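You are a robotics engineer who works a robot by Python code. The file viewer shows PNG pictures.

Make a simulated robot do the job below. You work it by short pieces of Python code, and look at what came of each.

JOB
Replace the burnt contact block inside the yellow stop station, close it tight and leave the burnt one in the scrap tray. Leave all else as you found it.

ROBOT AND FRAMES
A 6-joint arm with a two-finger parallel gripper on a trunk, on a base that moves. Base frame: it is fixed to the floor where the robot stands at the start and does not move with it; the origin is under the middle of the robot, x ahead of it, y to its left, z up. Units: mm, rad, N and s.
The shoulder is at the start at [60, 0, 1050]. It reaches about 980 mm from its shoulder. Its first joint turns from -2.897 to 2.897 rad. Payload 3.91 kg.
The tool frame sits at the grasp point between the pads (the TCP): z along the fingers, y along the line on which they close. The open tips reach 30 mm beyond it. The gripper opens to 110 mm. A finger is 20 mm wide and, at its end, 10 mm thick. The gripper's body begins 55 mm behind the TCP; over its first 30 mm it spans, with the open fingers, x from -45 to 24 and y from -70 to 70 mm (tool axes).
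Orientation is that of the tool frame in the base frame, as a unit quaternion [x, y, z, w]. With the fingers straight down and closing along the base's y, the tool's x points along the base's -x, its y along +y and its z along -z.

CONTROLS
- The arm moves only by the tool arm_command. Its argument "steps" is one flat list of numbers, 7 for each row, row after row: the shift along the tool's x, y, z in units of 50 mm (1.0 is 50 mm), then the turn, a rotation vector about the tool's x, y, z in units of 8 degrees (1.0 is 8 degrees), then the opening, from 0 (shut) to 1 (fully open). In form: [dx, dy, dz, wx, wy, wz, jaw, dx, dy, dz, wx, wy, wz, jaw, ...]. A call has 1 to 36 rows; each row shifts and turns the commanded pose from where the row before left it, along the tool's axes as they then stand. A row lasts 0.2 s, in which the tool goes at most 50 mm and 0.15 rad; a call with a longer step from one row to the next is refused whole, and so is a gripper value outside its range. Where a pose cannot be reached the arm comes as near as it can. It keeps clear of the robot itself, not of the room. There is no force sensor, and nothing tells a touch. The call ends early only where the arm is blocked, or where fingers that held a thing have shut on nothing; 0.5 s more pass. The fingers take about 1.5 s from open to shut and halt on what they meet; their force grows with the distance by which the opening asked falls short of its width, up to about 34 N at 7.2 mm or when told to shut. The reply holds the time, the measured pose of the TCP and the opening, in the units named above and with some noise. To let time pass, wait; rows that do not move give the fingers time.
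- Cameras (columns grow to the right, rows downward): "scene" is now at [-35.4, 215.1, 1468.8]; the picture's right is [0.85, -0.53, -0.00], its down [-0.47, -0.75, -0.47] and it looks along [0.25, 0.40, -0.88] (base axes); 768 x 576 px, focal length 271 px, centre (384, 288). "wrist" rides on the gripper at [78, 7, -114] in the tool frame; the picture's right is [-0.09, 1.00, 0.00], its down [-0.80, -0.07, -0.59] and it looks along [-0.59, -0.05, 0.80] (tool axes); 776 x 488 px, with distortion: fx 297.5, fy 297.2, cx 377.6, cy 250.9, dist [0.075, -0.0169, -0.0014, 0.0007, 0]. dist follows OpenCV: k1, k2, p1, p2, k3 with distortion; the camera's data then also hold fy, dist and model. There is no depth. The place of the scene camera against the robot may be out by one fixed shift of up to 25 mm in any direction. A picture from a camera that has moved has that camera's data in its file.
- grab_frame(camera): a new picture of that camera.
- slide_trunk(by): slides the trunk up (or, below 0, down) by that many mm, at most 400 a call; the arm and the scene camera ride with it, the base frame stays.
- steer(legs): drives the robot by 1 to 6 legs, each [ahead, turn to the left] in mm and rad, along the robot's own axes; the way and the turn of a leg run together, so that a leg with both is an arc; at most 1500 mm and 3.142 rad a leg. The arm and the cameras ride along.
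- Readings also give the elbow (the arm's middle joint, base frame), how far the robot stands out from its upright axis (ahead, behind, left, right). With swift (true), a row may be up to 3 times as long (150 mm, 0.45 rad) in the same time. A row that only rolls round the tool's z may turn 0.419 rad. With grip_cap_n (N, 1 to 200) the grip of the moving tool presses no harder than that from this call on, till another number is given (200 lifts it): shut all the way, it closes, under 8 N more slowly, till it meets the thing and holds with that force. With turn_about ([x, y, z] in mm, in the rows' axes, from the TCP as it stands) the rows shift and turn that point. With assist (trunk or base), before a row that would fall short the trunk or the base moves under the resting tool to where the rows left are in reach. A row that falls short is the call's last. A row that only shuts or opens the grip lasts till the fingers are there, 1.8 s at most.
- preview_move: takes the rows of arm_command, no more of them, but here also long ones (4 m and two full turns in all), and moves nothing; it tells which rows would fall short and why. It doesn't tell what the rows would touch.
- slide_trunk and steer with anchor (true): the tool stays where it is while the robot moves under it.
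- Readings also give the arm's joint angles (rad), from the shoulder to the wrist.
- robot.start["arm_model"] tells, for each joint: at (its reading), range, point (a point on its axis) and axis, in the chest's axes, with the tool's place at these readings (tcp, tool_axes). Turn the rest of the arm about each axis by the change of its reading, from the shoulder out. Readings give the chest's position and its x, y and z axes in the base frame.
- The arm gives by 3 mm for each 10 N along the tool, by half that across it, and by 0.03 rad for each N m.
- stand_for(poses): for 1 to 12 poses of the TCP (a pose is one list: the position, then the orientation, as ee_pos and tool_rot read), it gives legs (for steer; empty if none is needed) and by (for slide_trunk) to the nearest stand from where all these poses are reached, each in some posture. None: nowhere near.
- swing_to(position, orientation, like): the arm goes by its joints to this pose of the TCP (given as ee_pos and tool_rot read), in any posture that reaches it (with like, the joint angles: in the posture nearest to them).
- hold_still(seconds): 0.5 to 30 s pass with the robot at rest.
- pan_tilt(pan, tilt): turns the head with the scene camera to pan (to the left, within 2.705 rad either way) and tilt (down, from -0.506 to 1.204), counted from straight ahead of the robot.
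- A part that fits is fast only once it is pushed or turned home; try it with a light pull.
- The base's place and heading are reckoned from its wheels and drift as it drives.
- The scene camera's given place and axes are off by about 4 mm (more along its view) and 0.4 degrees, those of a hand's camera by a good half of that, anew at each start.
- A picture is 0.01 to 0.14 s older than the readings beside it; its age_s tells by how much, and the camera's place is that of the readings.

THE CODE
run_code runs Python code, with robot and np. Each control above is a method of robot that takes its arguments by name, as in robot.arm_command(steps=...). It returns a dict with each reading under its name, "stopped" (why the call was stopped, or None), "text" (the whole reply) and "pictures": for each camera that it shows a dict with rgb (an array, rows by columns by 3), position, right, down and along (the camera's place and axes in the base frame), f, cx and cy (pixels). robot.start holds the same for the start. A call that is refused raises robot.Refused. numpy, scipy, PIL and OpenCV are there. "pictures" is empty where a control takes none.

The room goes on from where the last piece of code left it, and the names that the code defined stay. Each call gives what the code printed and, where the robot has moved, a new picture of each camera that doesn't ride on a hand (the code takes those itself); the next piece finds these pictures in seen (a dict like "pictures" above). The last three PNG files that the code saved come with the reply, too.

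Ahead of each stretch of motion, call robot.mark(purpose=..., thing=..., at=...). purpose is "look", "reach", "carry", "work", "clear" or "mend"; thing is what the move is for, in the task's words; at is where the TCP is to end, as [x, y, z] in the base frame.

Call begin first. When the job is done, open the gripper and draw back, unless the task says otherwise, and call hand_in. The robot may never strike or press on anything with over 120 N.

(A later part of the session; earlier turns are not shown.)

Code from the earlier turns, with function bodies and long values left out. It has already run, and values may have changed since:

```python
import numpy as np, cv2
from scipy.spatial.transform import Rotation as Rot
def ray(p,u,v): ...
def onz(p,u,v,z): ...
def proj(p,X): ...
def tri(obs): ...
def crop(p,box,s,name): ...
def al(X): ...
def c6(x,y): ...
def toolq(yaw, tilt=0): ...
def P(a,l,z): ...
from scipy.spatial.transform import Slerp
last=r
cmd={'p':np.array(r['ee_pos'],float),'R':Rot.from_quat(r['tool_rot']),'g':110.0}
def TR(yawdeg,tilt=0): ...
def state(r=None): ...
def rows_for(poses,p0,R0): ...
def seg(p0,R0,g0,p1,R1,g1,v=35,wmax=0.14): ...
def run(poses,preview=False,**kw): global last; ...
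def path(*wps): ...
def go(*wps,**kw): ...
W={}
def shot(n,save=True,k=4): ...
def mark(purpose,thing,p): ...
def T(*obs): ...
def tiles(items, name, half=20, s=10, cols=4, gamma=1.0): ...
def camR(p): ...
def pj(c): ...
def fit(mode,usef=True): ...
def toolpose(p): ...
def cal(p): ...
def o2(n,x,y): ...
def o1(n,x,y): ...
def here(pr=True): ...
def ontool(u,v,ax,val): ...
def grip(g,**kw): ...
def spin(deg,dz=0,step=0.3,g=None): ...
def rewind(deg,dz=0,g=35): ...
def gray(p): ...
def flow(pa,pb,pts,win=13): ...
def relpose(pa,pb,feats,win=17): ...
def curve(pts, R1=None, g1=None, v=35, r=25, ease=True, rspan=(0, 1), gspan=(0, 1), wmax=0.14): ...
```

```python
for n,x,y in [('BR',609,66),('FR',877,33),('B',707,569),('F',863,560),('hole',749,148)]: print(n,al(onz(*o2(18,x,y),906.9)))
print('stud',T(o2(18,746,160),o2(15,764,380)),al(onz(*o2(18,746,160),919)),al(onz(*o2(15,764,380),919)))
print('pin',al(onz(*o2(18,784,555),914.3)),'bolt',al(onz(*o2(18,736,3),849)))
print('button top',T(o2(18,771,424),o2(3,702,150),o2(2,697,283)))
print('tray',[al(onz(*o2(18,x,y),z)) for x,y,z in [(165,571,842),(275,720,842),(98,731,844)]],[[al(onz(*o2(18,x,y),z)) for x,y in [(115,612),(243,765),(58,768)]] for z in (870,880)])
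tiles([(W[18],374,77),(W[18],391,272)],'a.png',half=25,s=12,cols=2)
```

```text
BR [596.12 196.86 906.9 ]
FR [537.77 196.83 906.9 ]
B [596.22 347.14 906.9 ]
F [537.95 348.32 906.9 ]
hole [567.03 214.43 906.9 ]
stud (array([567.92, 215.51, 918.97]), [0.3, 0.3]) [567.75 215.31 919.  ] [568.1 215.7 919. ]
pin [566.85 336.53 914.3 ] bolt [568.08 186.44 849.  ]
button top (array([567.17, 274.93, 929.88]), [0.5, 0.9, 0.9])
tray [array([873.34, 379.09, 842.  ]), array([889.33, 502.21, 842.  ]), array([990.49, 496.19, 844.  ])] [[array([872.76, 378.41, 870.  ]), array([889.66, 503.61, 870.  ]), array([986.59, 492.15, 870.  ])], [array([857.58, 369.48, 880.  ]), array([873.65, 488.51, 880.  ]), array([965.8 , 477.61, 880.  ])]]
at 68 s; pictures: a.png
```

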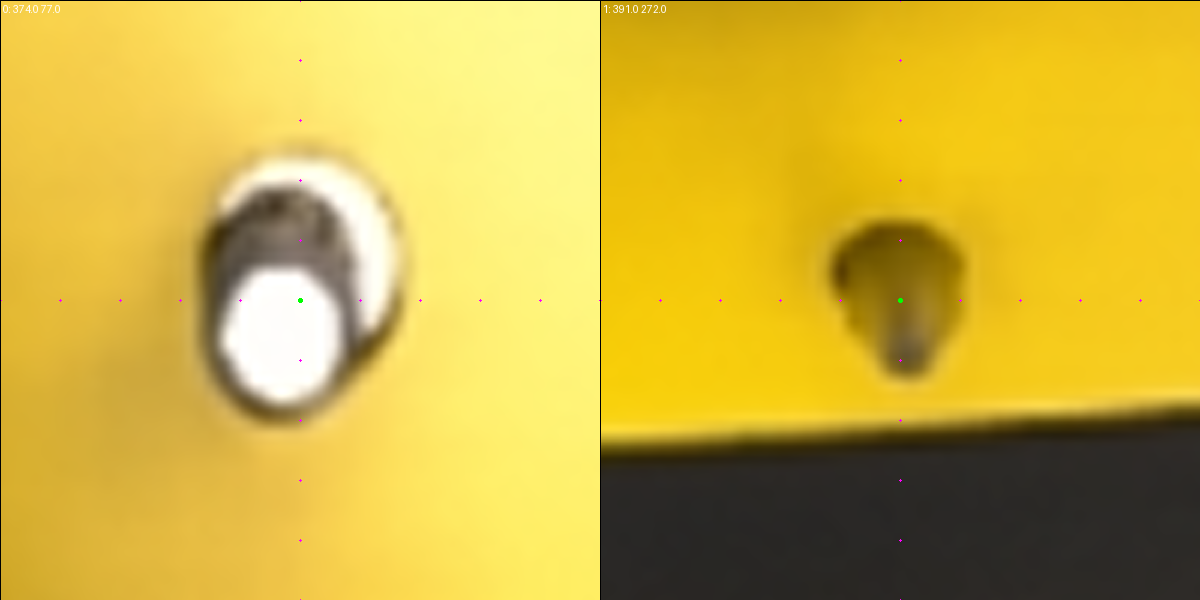

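```python
run(curve([P(568,274.5,908)],g1=70,v=20));here();shot(19,False)
grip(0);here();shot(20)
COV0=(cmd['p'].copy(),cmd['R']);COVT=here(False);COVJ=last['joint angles']
```

```text
alz [567.45 273.98 909.2 ] yaw 89.9 zaxis [    3.    -5. -1000.] gap 69.8 j [0.44, 0.286, 0.0, 2.368, -0.007, 0.483, -2.037] stopped None t 69.2
  true alz [565.92 274.73 908.91] yaw 89.96 tilt [-1.6 -3.6] cmd [568.  274.5 908. ]
alz [568.61 274.84 907.6 ] yaw 90.3 zaxis [    2.    -6. -1000.] gap 57.7 j [0.438, 0.288, 0.0, 2.367, -0.009, 0.483, -2.039] stopped None t 70.2
  true alz [566.99 274.25 908.21] yaw 90.18 tilt [-0.7 -5. ] cmd [568.  274.5 908. ]
at 70 s; pictures: scene, w20.png
```

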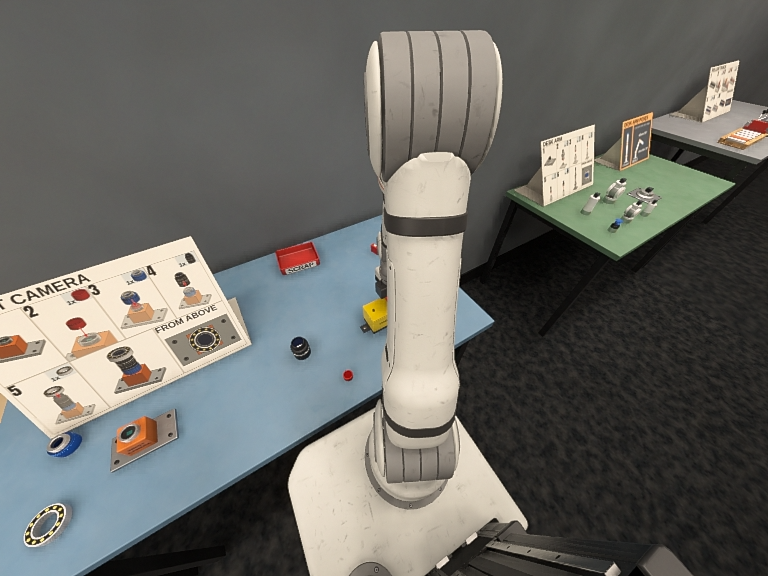

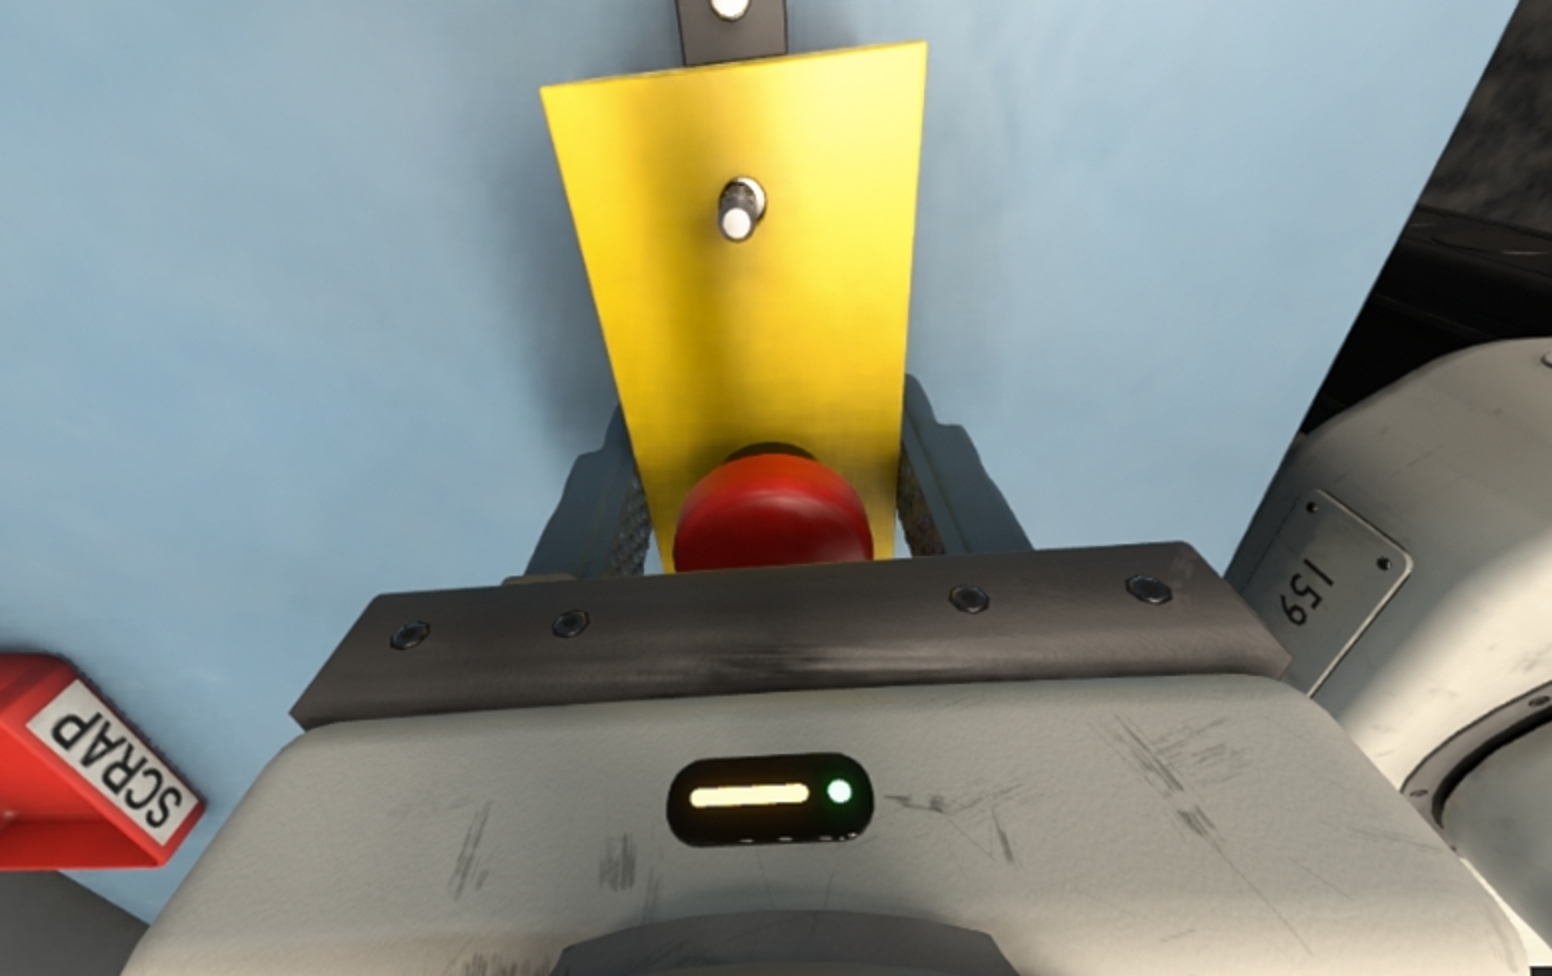

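```python
mark('carry','yellow cover: lift it off and set it on the table',P(690,310,900))
go(dict(p=cmd['p']+[0,0,18],v=6));t,_=here();shot(21)
assert cmd['p'][2]-t[2]<4
run(curve([cmd['p']+[0,0,72]],v=20));here();shot(22)
print('cover low corner',T(o2(4,792,226),o2(5,780,237),o2(8,721,245)))
```

```text
alz [567.57 276.06 924.9 ] yaw 90.3 zaxis [    0.    -7. -1000.] gap 57.7 j [0.436, 0.246, 0.0, 2.36, -0.009, 0.536, -2.039] stopped None t 71.2
  true alz [566.25 275.78 923.  ] yaw 90.38 tilt [-1.1 -2.5] cmd [568.  274.5 926. ]
alz [567.13 277.81 996.9 ] yaw 90.2 zaxis [   -1.    -6. -1000.] gap 57.7 j [0.433, 0.089, 0.0, 2.293, -0.005, 0.757, -2.037] stopped None t 72.6
  true alz [567.04 275.98 996.43] yaw 90.35 tilt [-1.6 -4.6] cmd [568.  274.5 998. ]
cover low corner (array([596.65, 196.96, 854.22]), [1.0, 0.4, 1.1])
at 73 s; pictures: scene, w21.png, w22.png
```

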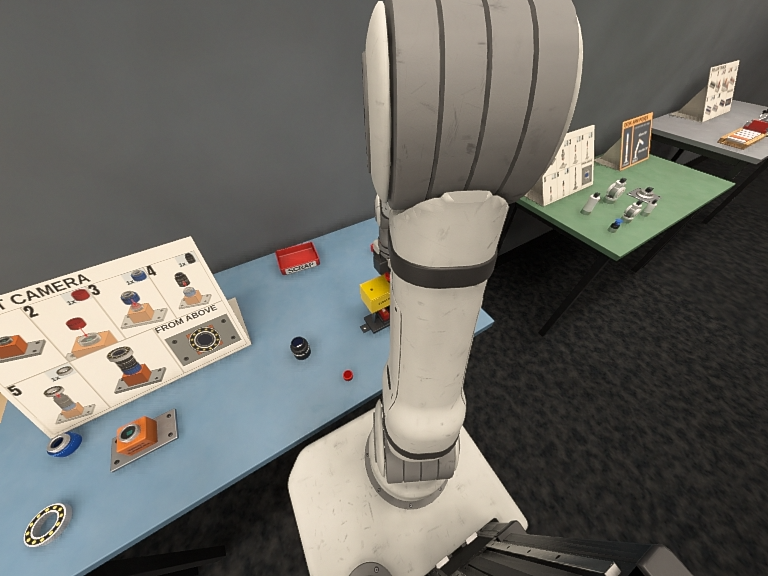

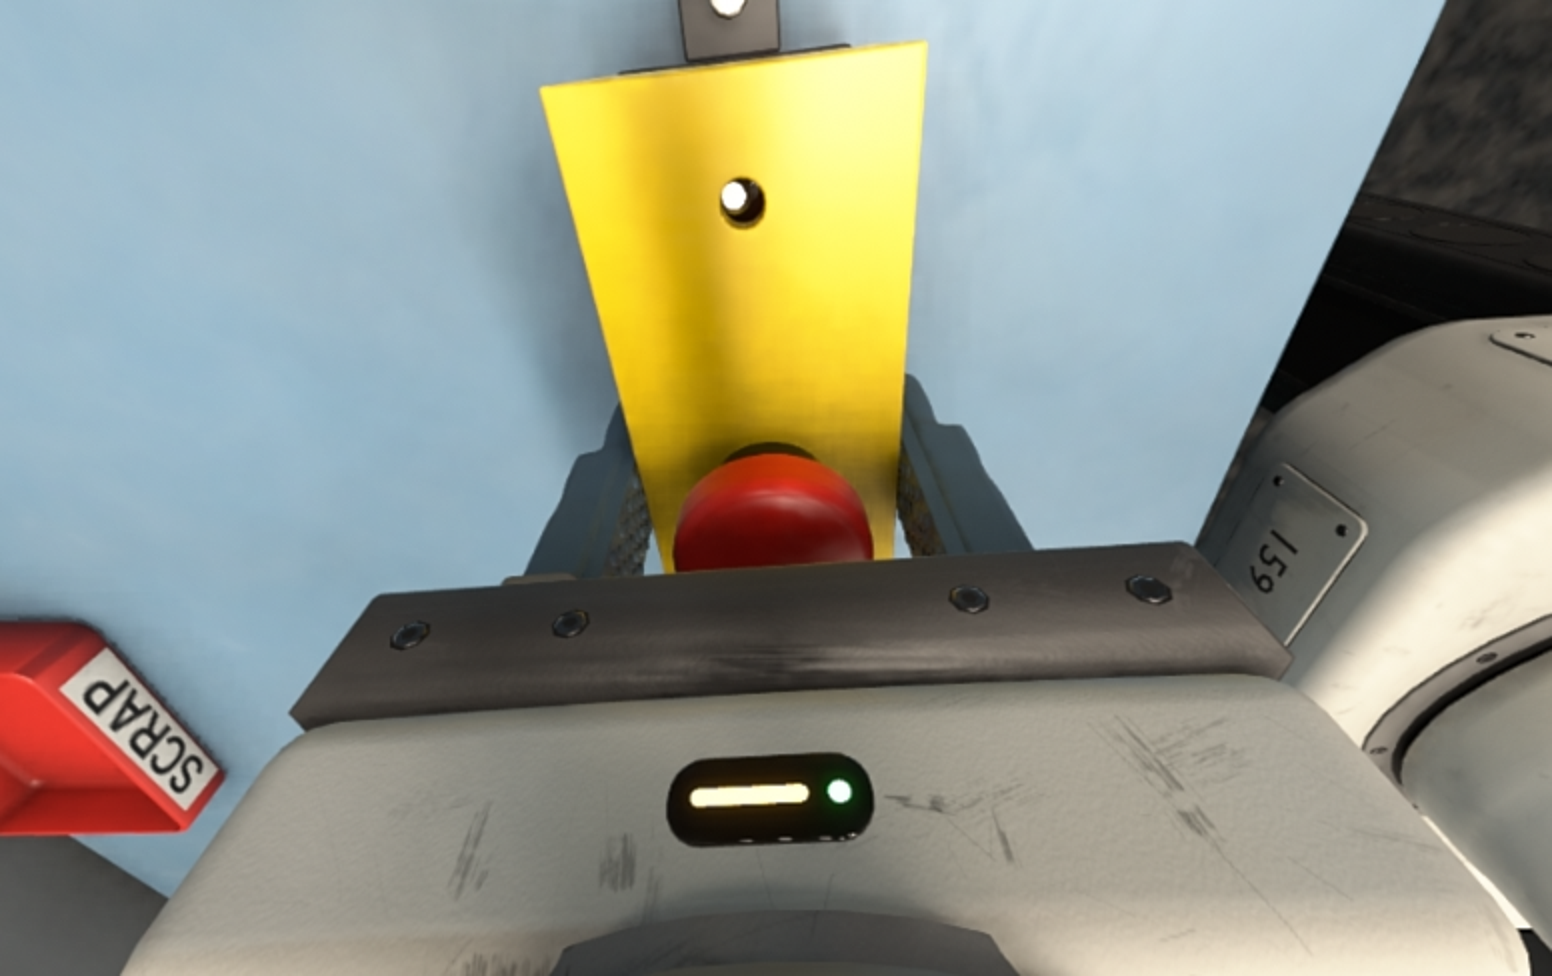

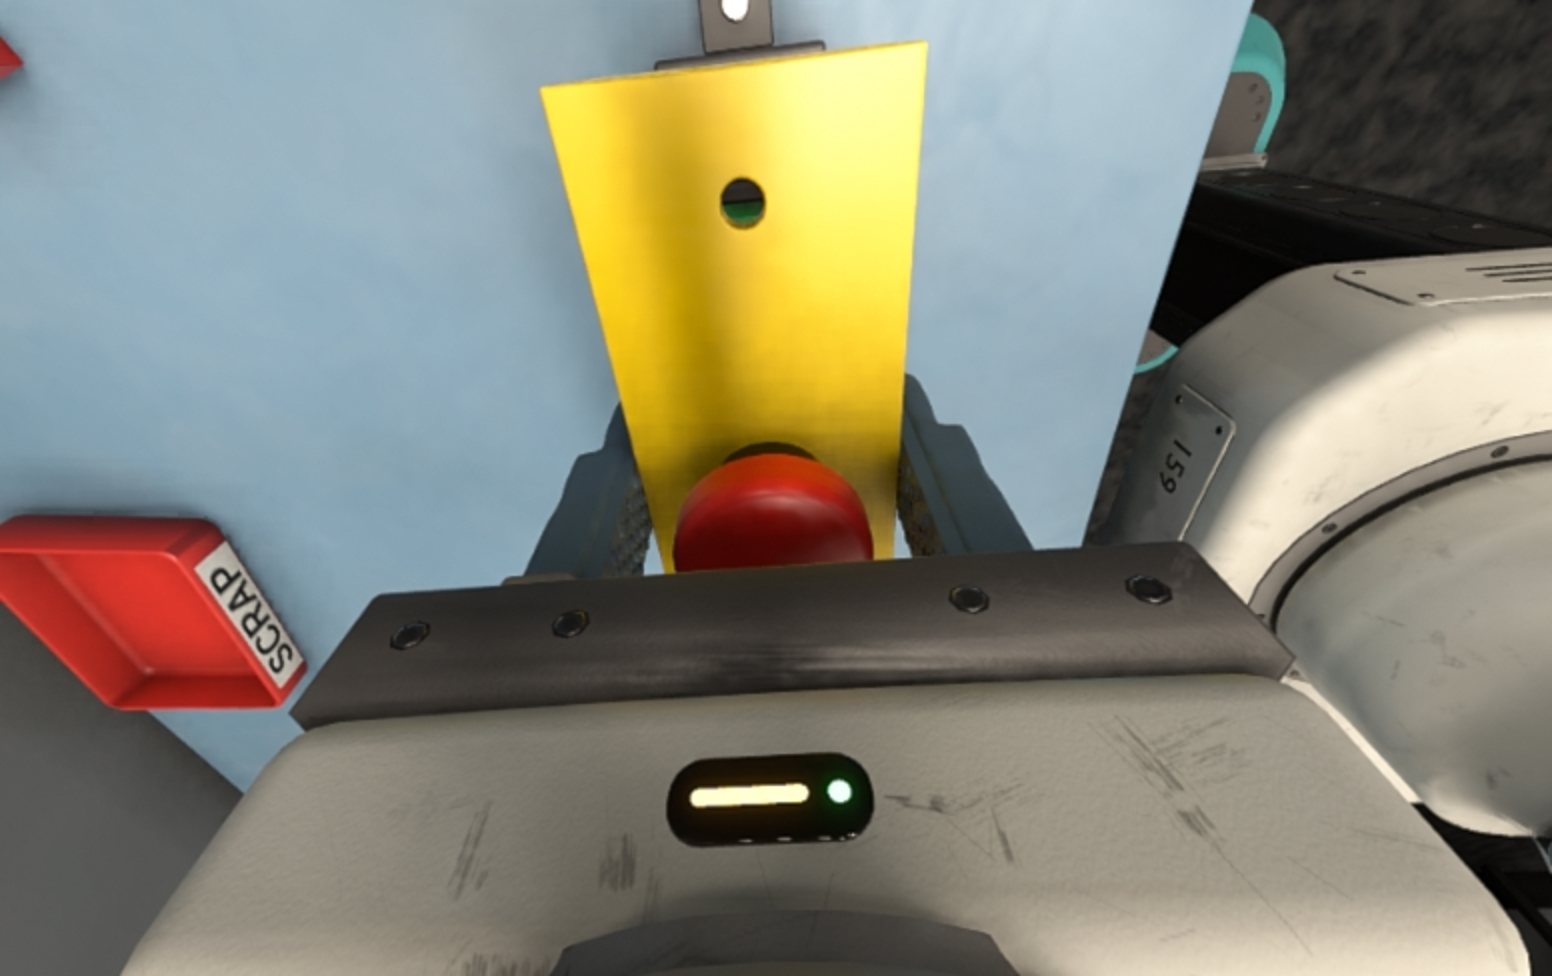

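```python
run(curve([P(690,310,995),P(690,310,905)],r=45));here();shot(23)
go(dict(p=P(690,310,898),v=3.5));here();shot(24,False)
crop(W[23],(440,60,776,300),4,'a.png')
crop(robot.grab_frame(camera='scene')['pictures']['scene'],(330,230,450,350),8,'b.png')
```

```text
alz [689.78 311.46 905.6 ] yaw 90.2 zaxis [   -1.    -6. -1000.] gap 57.7 j [0.246, 0.461, 0.0, 2.061, -0.007, 0.618, -1.848] stopped None t 74.4
  true alz [688.   310.22 905.26] yaw 90.31 tilt [-2.4 -5.5] cmd [690. 310. 905.]
alz [691.01 311.33 897.7 ] yaw 90.2 zaxis [   -2.    -4. -1000.] gap 57.7 j [0.246, 0.478, 0.0, 2.065, -0.007, 0.599, -1.848] stopped None t 75.0
  true alz [689.05 310.31 896.98] yaw 90.14 tilt [-2.4 -3.9] cmd [690. 310. 898.]
at 75 s; pictures: scene, w23.png, a.png, b.png
```

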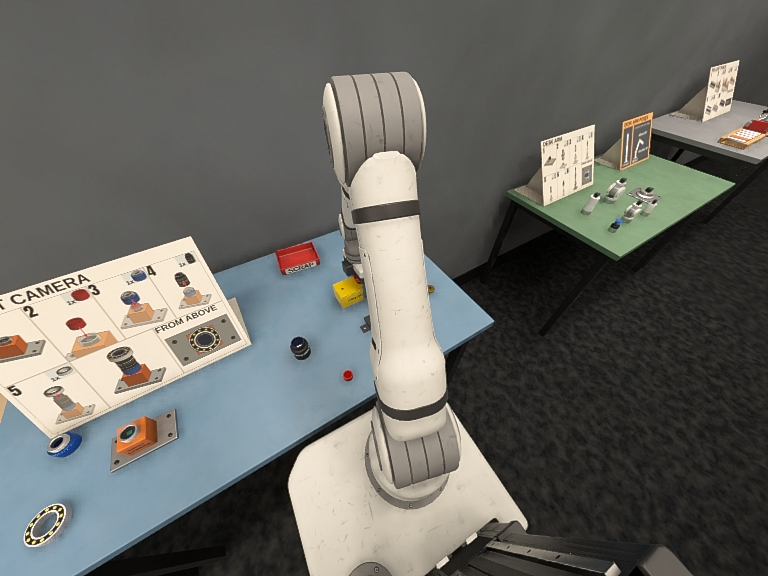

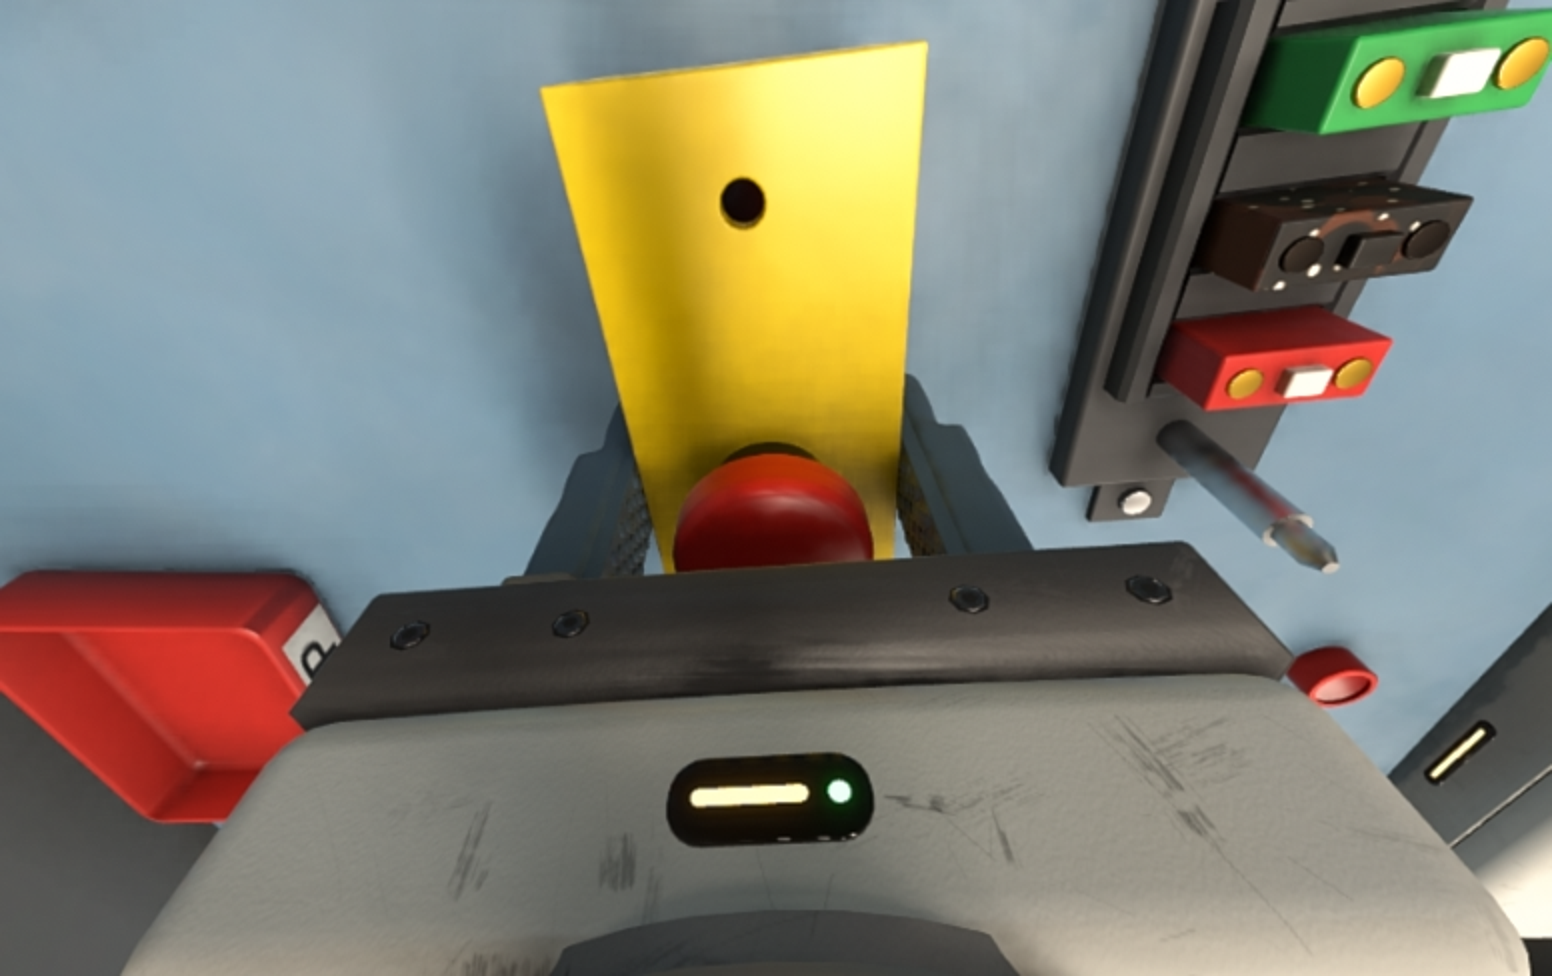

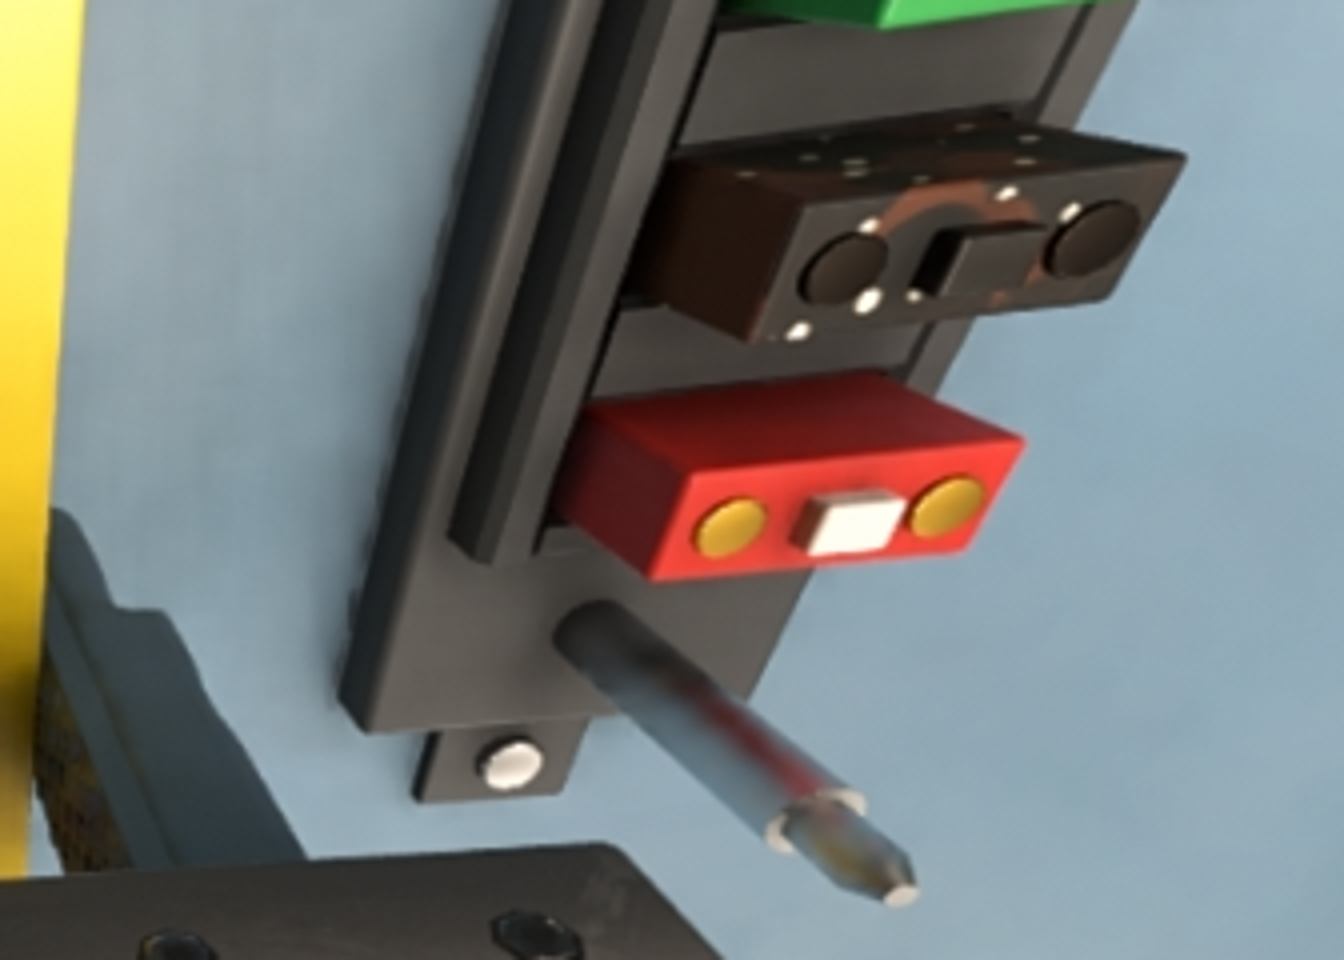

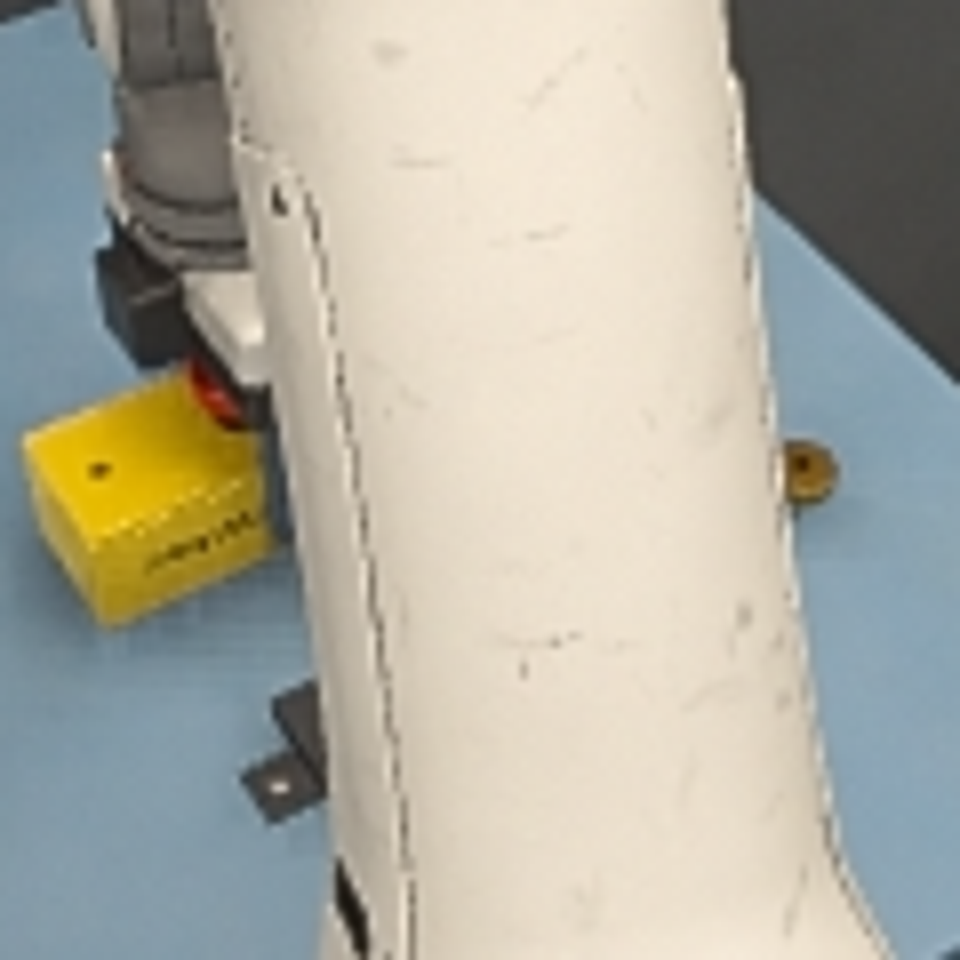

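```python
go(dict(p=P(690,310,894),v=2));here();shot(25,False)
print(flow(W[20],W[25],[(371,101),(270,44),(463,21)],21))
def c4(x,y): return o1(23,440+x/4-.4,60+y/4-.4)
for z in (880,885,890):
    print(z,[al(onz(*c4(x,y),z)) for x,y in [(803,203),(1187,153),(1112,300),(748,342)]])
print([al(onz(*c4(x,y),z)) for x,y,z in [(338,693,842),(365,732,852),(365,732,854),(902,895,914.3)]])
```

```text
alz [690.24 310.66 895.4 ] yaw 90.2 zaxis [   -2.    -4. -1000.] gap 57.7 j [0.246, 0.483, 0.0, 2.065, -0.01, 0.593, -1.845] stopped None t 75.5
  true alz [689.36 310.54 894.73] yaw 90.13 tilt [-1.2 -5.9] cmd [690. 310. 894.]
[[ 8.66  9.17]
 [ 0.14  0.03]
 [ 0.36 -0.23]]
880 [array([578.57, 270.75, 880.  ]), array([543.91, 270.28, 880.  ]), array([543.02, 284.45, 880.  ]), array([578.24, 284.76, 880.  ])]
885 [array([582.38, 269.36, 885.  ]), array([548.96, 268.9 , 885.  ]), array([548.11, 282.56, 885.  ]), array([582.06, 282.86, 885.  ])]
890 [array([586.18, 267.96, 890.  ]), array([554.01, 267.52, 890.  ]), array([553.19, 280.67, 890.  ]), array([585.87, 280.96, 890.  ])]
[array([592.89, 353.56, 842.  ]), array([592.17, 354.99, 852.  ]), array([593.27, 353.52, 854.  ]), array([564.32, 337.15, 914.3 ])]
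at 76 s; pictures: scene
```

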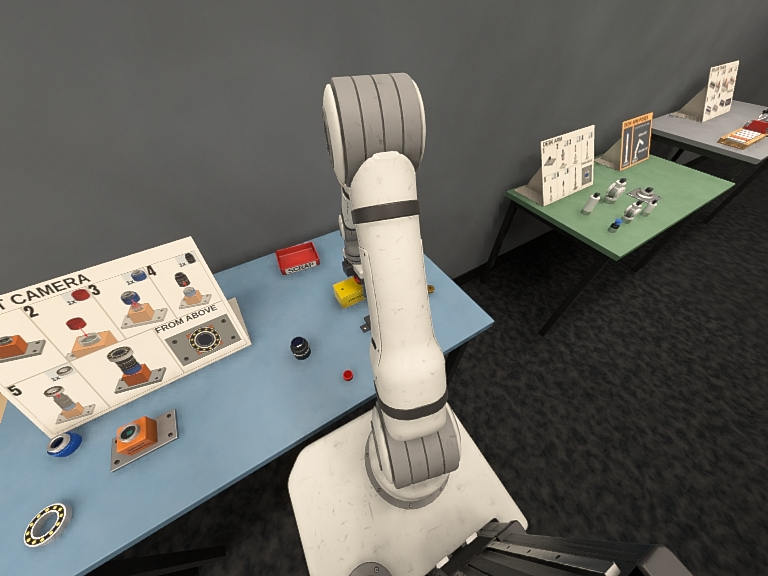

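```python
pts=[(665,283),(567,251),(652,191),(622,191),(689,41)]
print(flow(W[24],W[25],pts,21))
def flow2(pa,pb,pts,win=21,lv=3):
    pts=np.array(pts,np.float32).reshape(-1,1,2)
    q,st,er=cv2.calcOpticalFlowPyrLK(pa['rgb'],pb['rgb'],pts,None,winSize=(win,win),maxLevel=lv,criteria=(3,50,0.001))
    return (q-pts)[:,0,:]
d=flow2(W[23],W[24],pts);print(d);print(flow2(W[24],W[25],np.array(pts)+d))
```

```text
[[4.26 3.43]
 [1.98 2.38]
 [3.9  2.28]
 [3.44 2.34]
 [5.17 0.81]]
[[16.85 13.51]
 [ 6.89  7.43]
 [15.01  8.37]
 [12.97  8.13]
 [21.52  0.7 ]]
[[4.56 3.76]
 [2.08 2.22]
 [4.   2.39]
 [3.45 2.37]
 [5.28 0.9 ]]
at 76 s; pictures: none, as the robot has not moved
```

```python
go(dict(p=P(690,310,892),v=2));here();shot(26,False)
print(flow2(W[25],W[26],np.array(pts)+d*1.27))
```

```text
alz [689.79 310.29 896.5 ] yaw 90.2 zaxis [   -1.    -6. -1000.] gap 57.8 j [0.248, 0.483, 0.0, 2.065, -0.009, 0.593, -1.848] stopped None t 75.9
  true alz [688.03 309.5  895.01] yaw 90.25 tilt [-1.2 -4.9] cmd [690. 310. 892.]
[[-2.36  1.22]
 [-1.23  0.51]
 [-2.13  1.31]
 [-2.1   1.23]
 [-3.02  2.35]]
at 76 s; pictures: scene
```

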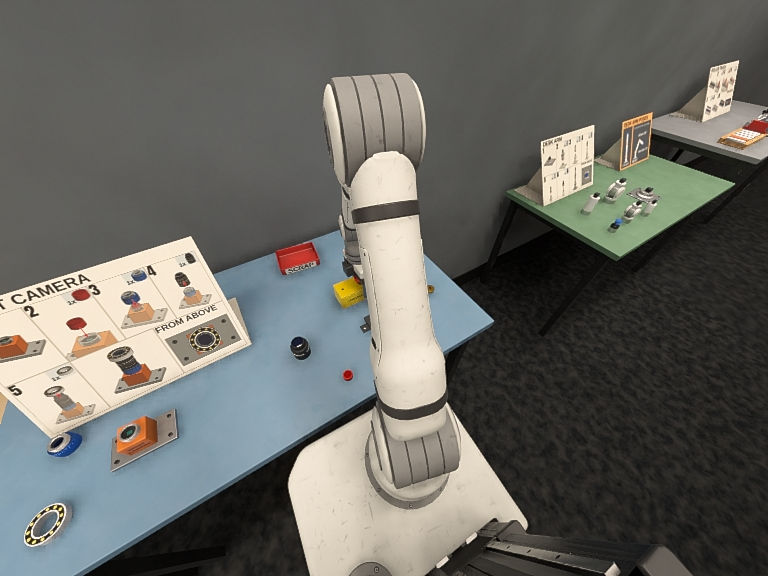

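```python
mark('clear','yellow cover',P(690,310,960))
run([(P(690,310,894.5),cmd['R'],0),(P(690,310,894.5),cmd['R'],76)]);COVP=here();shot(27,False)
mark('reach','burnt contact block',P(567.5,275,899))
run(curve([P(690,310,985),P(568.5,274.5,985),P(568.5,274.5,938)],g1=50,r=35,gspan=(0.4,0.9)));here();shot(28)
crop(W[28],(280,80,490,290),6,'a.png')
```

```text
alz [688.08 310.26 894.5 ] yaw 90.2 zaxis [   -0.    -3. -1000.] gap 75.7 j [0.25, 0.483, 0.0, 2.068, -0.007, 0.59, -1.852] stopped None t 76.6
  true alz [687.88 309.45 893.92] yaw 90.26 tilt [-1.3 -4.8] cmd [690.  310.  894.5]
alz [566.38 275.43 939.5 ] yaw 90.3 zaxis [    2.     4. -1000.] gap 51.2 j [0.445, 0.215, 0.0, 2.347, 0.003, 0.579, -2.058] stopped None t 79.0
  true alz [565.18 273.89 937.15] yaw 90.19 tilt [-0.7  2. ] cmd [568.5 274.5 938. ]
at 79 s; pictures: scene, w28.png, a.png
```

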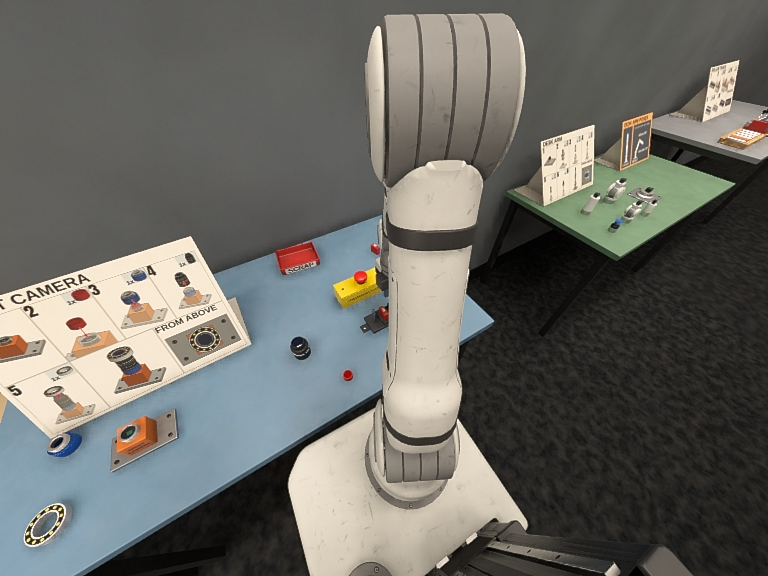

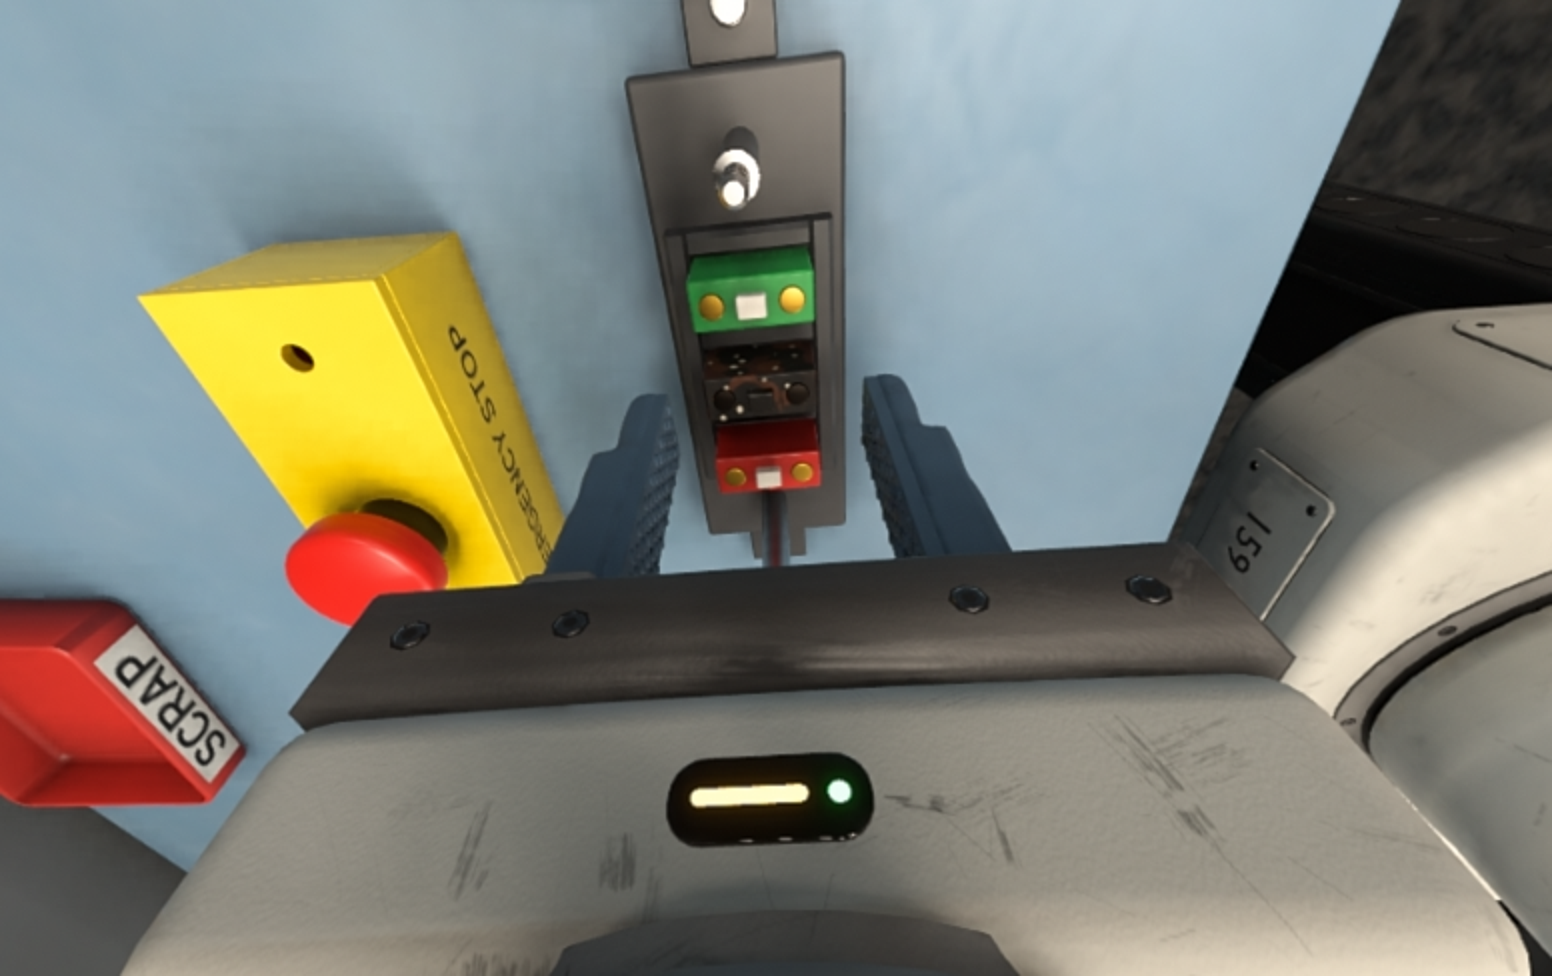

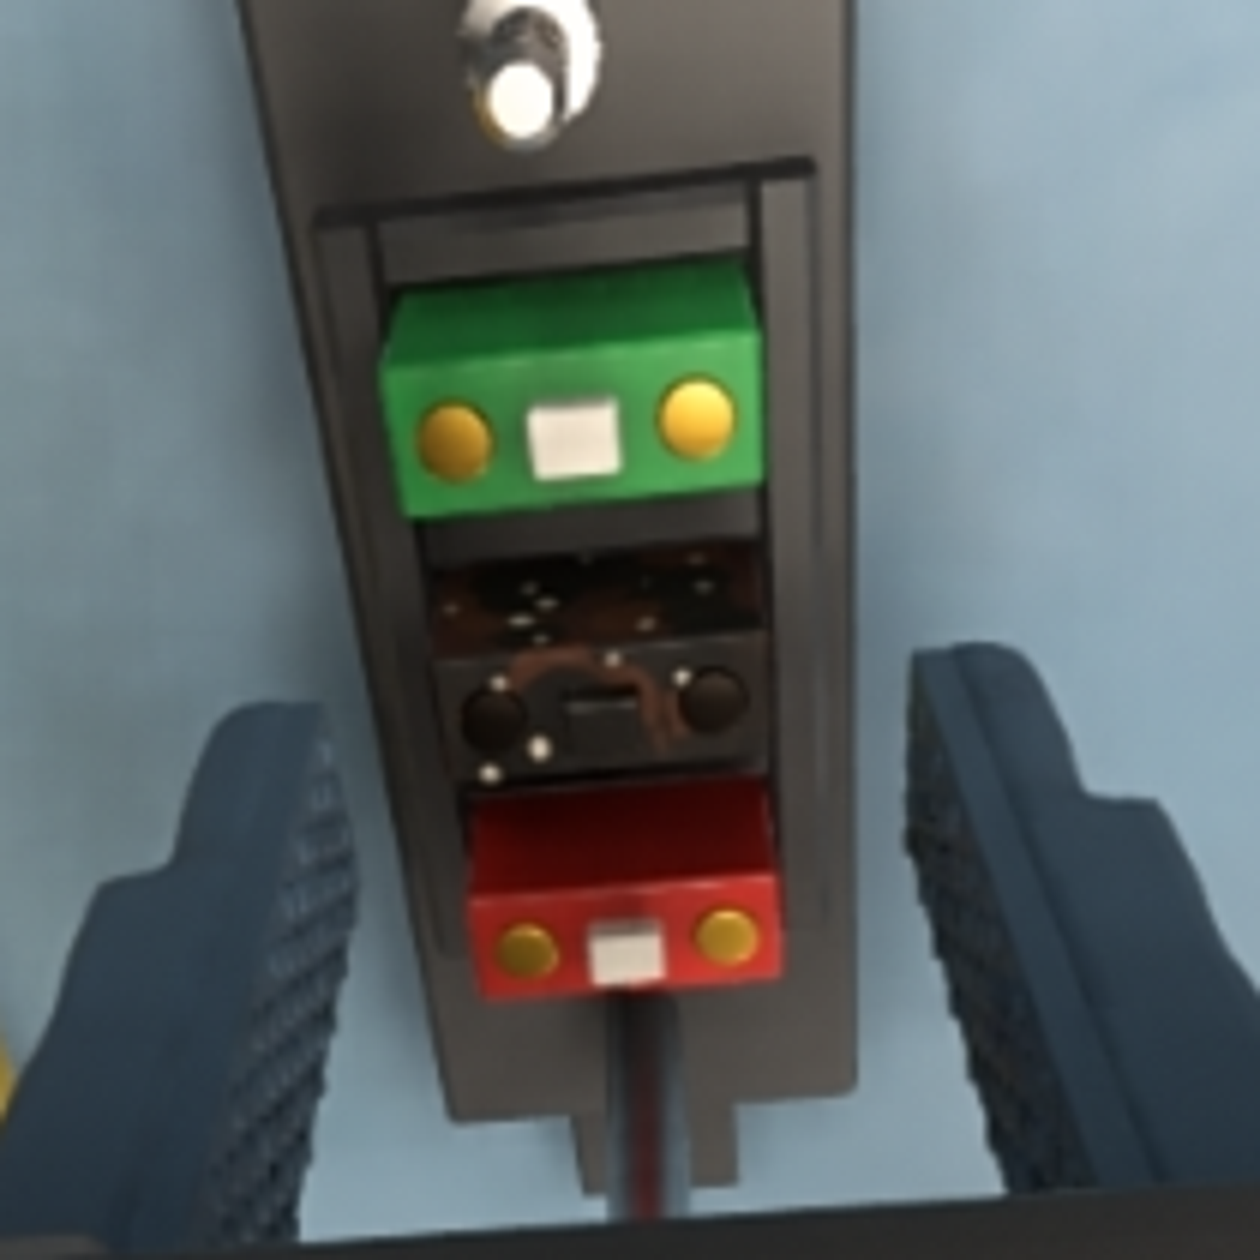

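```python
def c6(x,y,n=28): return o1(n,280+x/6-.42,80+y/6-.42)
for nm,a,b in [('burnt BR',(803,203),(435,660)),('burnt FR',(1187,153),(768,630)),('spot',(797,331),(490,773)),('spot2',(1070,210),(682,677)),
  ('red BR',(690,472),(471,897)),('red FR',(1025,440),(780,872)),('red FL',(965,551),(779,975)),('red BL',(650,581),(483,997)),('rail BL',(490,562),(443,955)),('base BL',(365,732),(450,1120))]:
    print(nm,T(c4(*a),c6(*b)))
print('green BL',T(o2(23,1320,133),c6(405,518)),'green BR',T(o2(23,1360,36),c6(383,368)))
print('stud',al(onz(*c6(521,100),919)))
for z in (864,867):print([al(onz(*c6(x,y),z)) for x,y in [(313,228),(815,178),(372,222),(762,182)]])
print([al(onz(*o2(28,x,y),854)) for x,y in [(628,82),(843,55),(710,533),(845,524)]])
```

```text
burnt BR (array([582.92, 269.12, 885.69]), [0.0, 0.0])
burnt FR (array([550.05, 268.66, 886.12]), [0.1, 0.1])
spot (array([578.94, 281.56, 886.65]), [0.1, 0.1])
spot2 (array([558.7 , 272.48, 886.92]), [0.0, 0.0])
red BR (array([582.98, 296.9 , 885.64]), [0.1, 0.1])
red FR (array([549.49, 296.86, 885.66]), [0.1, 0.1])
red FL (array([550.02, 309.69, 886.57]), [0.1, 0.1])
red BL (array([583.23, 309.91, 886.51]), [0.3, 0.3])
rail BL (array([590.  , 316.54, 867.  ]), [0.1, 0.1])
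base BL (array([594.59, 351.62, 856.25]), [0.2, 0.2])
green BL (array([583.51, 254.3 , 886.87]), [0.1, 0.1]) green BR (array([583.41, 240.77, 886.68]), [0.0, 0.0])
stud [567.31 216.   919.  ]
[array([591.09, 233.84, 864.  ]), array([542.96, 233.87, 864.  ]), array([585.35, 233.8 , 864.  ]), array([547.96, 233.72, 864.  ])]
[array([590.61, 233.22, 867.  ]), array([543.25, 233.24, 867.  ]), array([584.96, 233.17, 867.  ]), array([548.17, 233.1 , 867.  ])]
[array([595.13, 198.89, 854.  ]), array([538.78, 198.46, 854.  ]), array([594.83, 353.21, 854.  ]), array([537.66, 353.5 , 854.  ])]
at 79 s; pictures: none, as the robot has not moved
```

```python
run(curve([P(569,275.7,901)],g1=45,v=15));here();shot(29,False)
grip(0);BLK=here();shot(30,False);BLKC=cmd['p'].copy();BLKJ=last['joint angles']
crop(W[29],(280,80,490,290),6,'a.png');crop(W[30],(280,80,490,290),6,'b.png')
```

```text
alz [568.02 274.95 902.6 ] yaw 89.8 zaxis [    2.     1. -1000.] gap 44.8 j [0.442, 0.305, 0.0, 2.368, 0.003, 0.469, -2.044] stopped None t 80.0
  true alz [567.93 275.43 902.04] yaw 89.75 tilt [-1.3  0.6] cmd [569.  275.7 901. ]
alz [568.45 274.68 902.7 ] yaw 89.9 zaxis [    2.    -6. -1000.] gap 32.7 j [0.438, 0.304, 0.0, 2.368, -0.007, 0.466, -2.035] stopped None t 81.0
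  true alz [566.59 273.78 900.64] yaw 89.93 tilt [ 1.2 -3.5] cmd [569.  275.7 901. ]
at 81 s; pictures: scene, a.png, b.png
```

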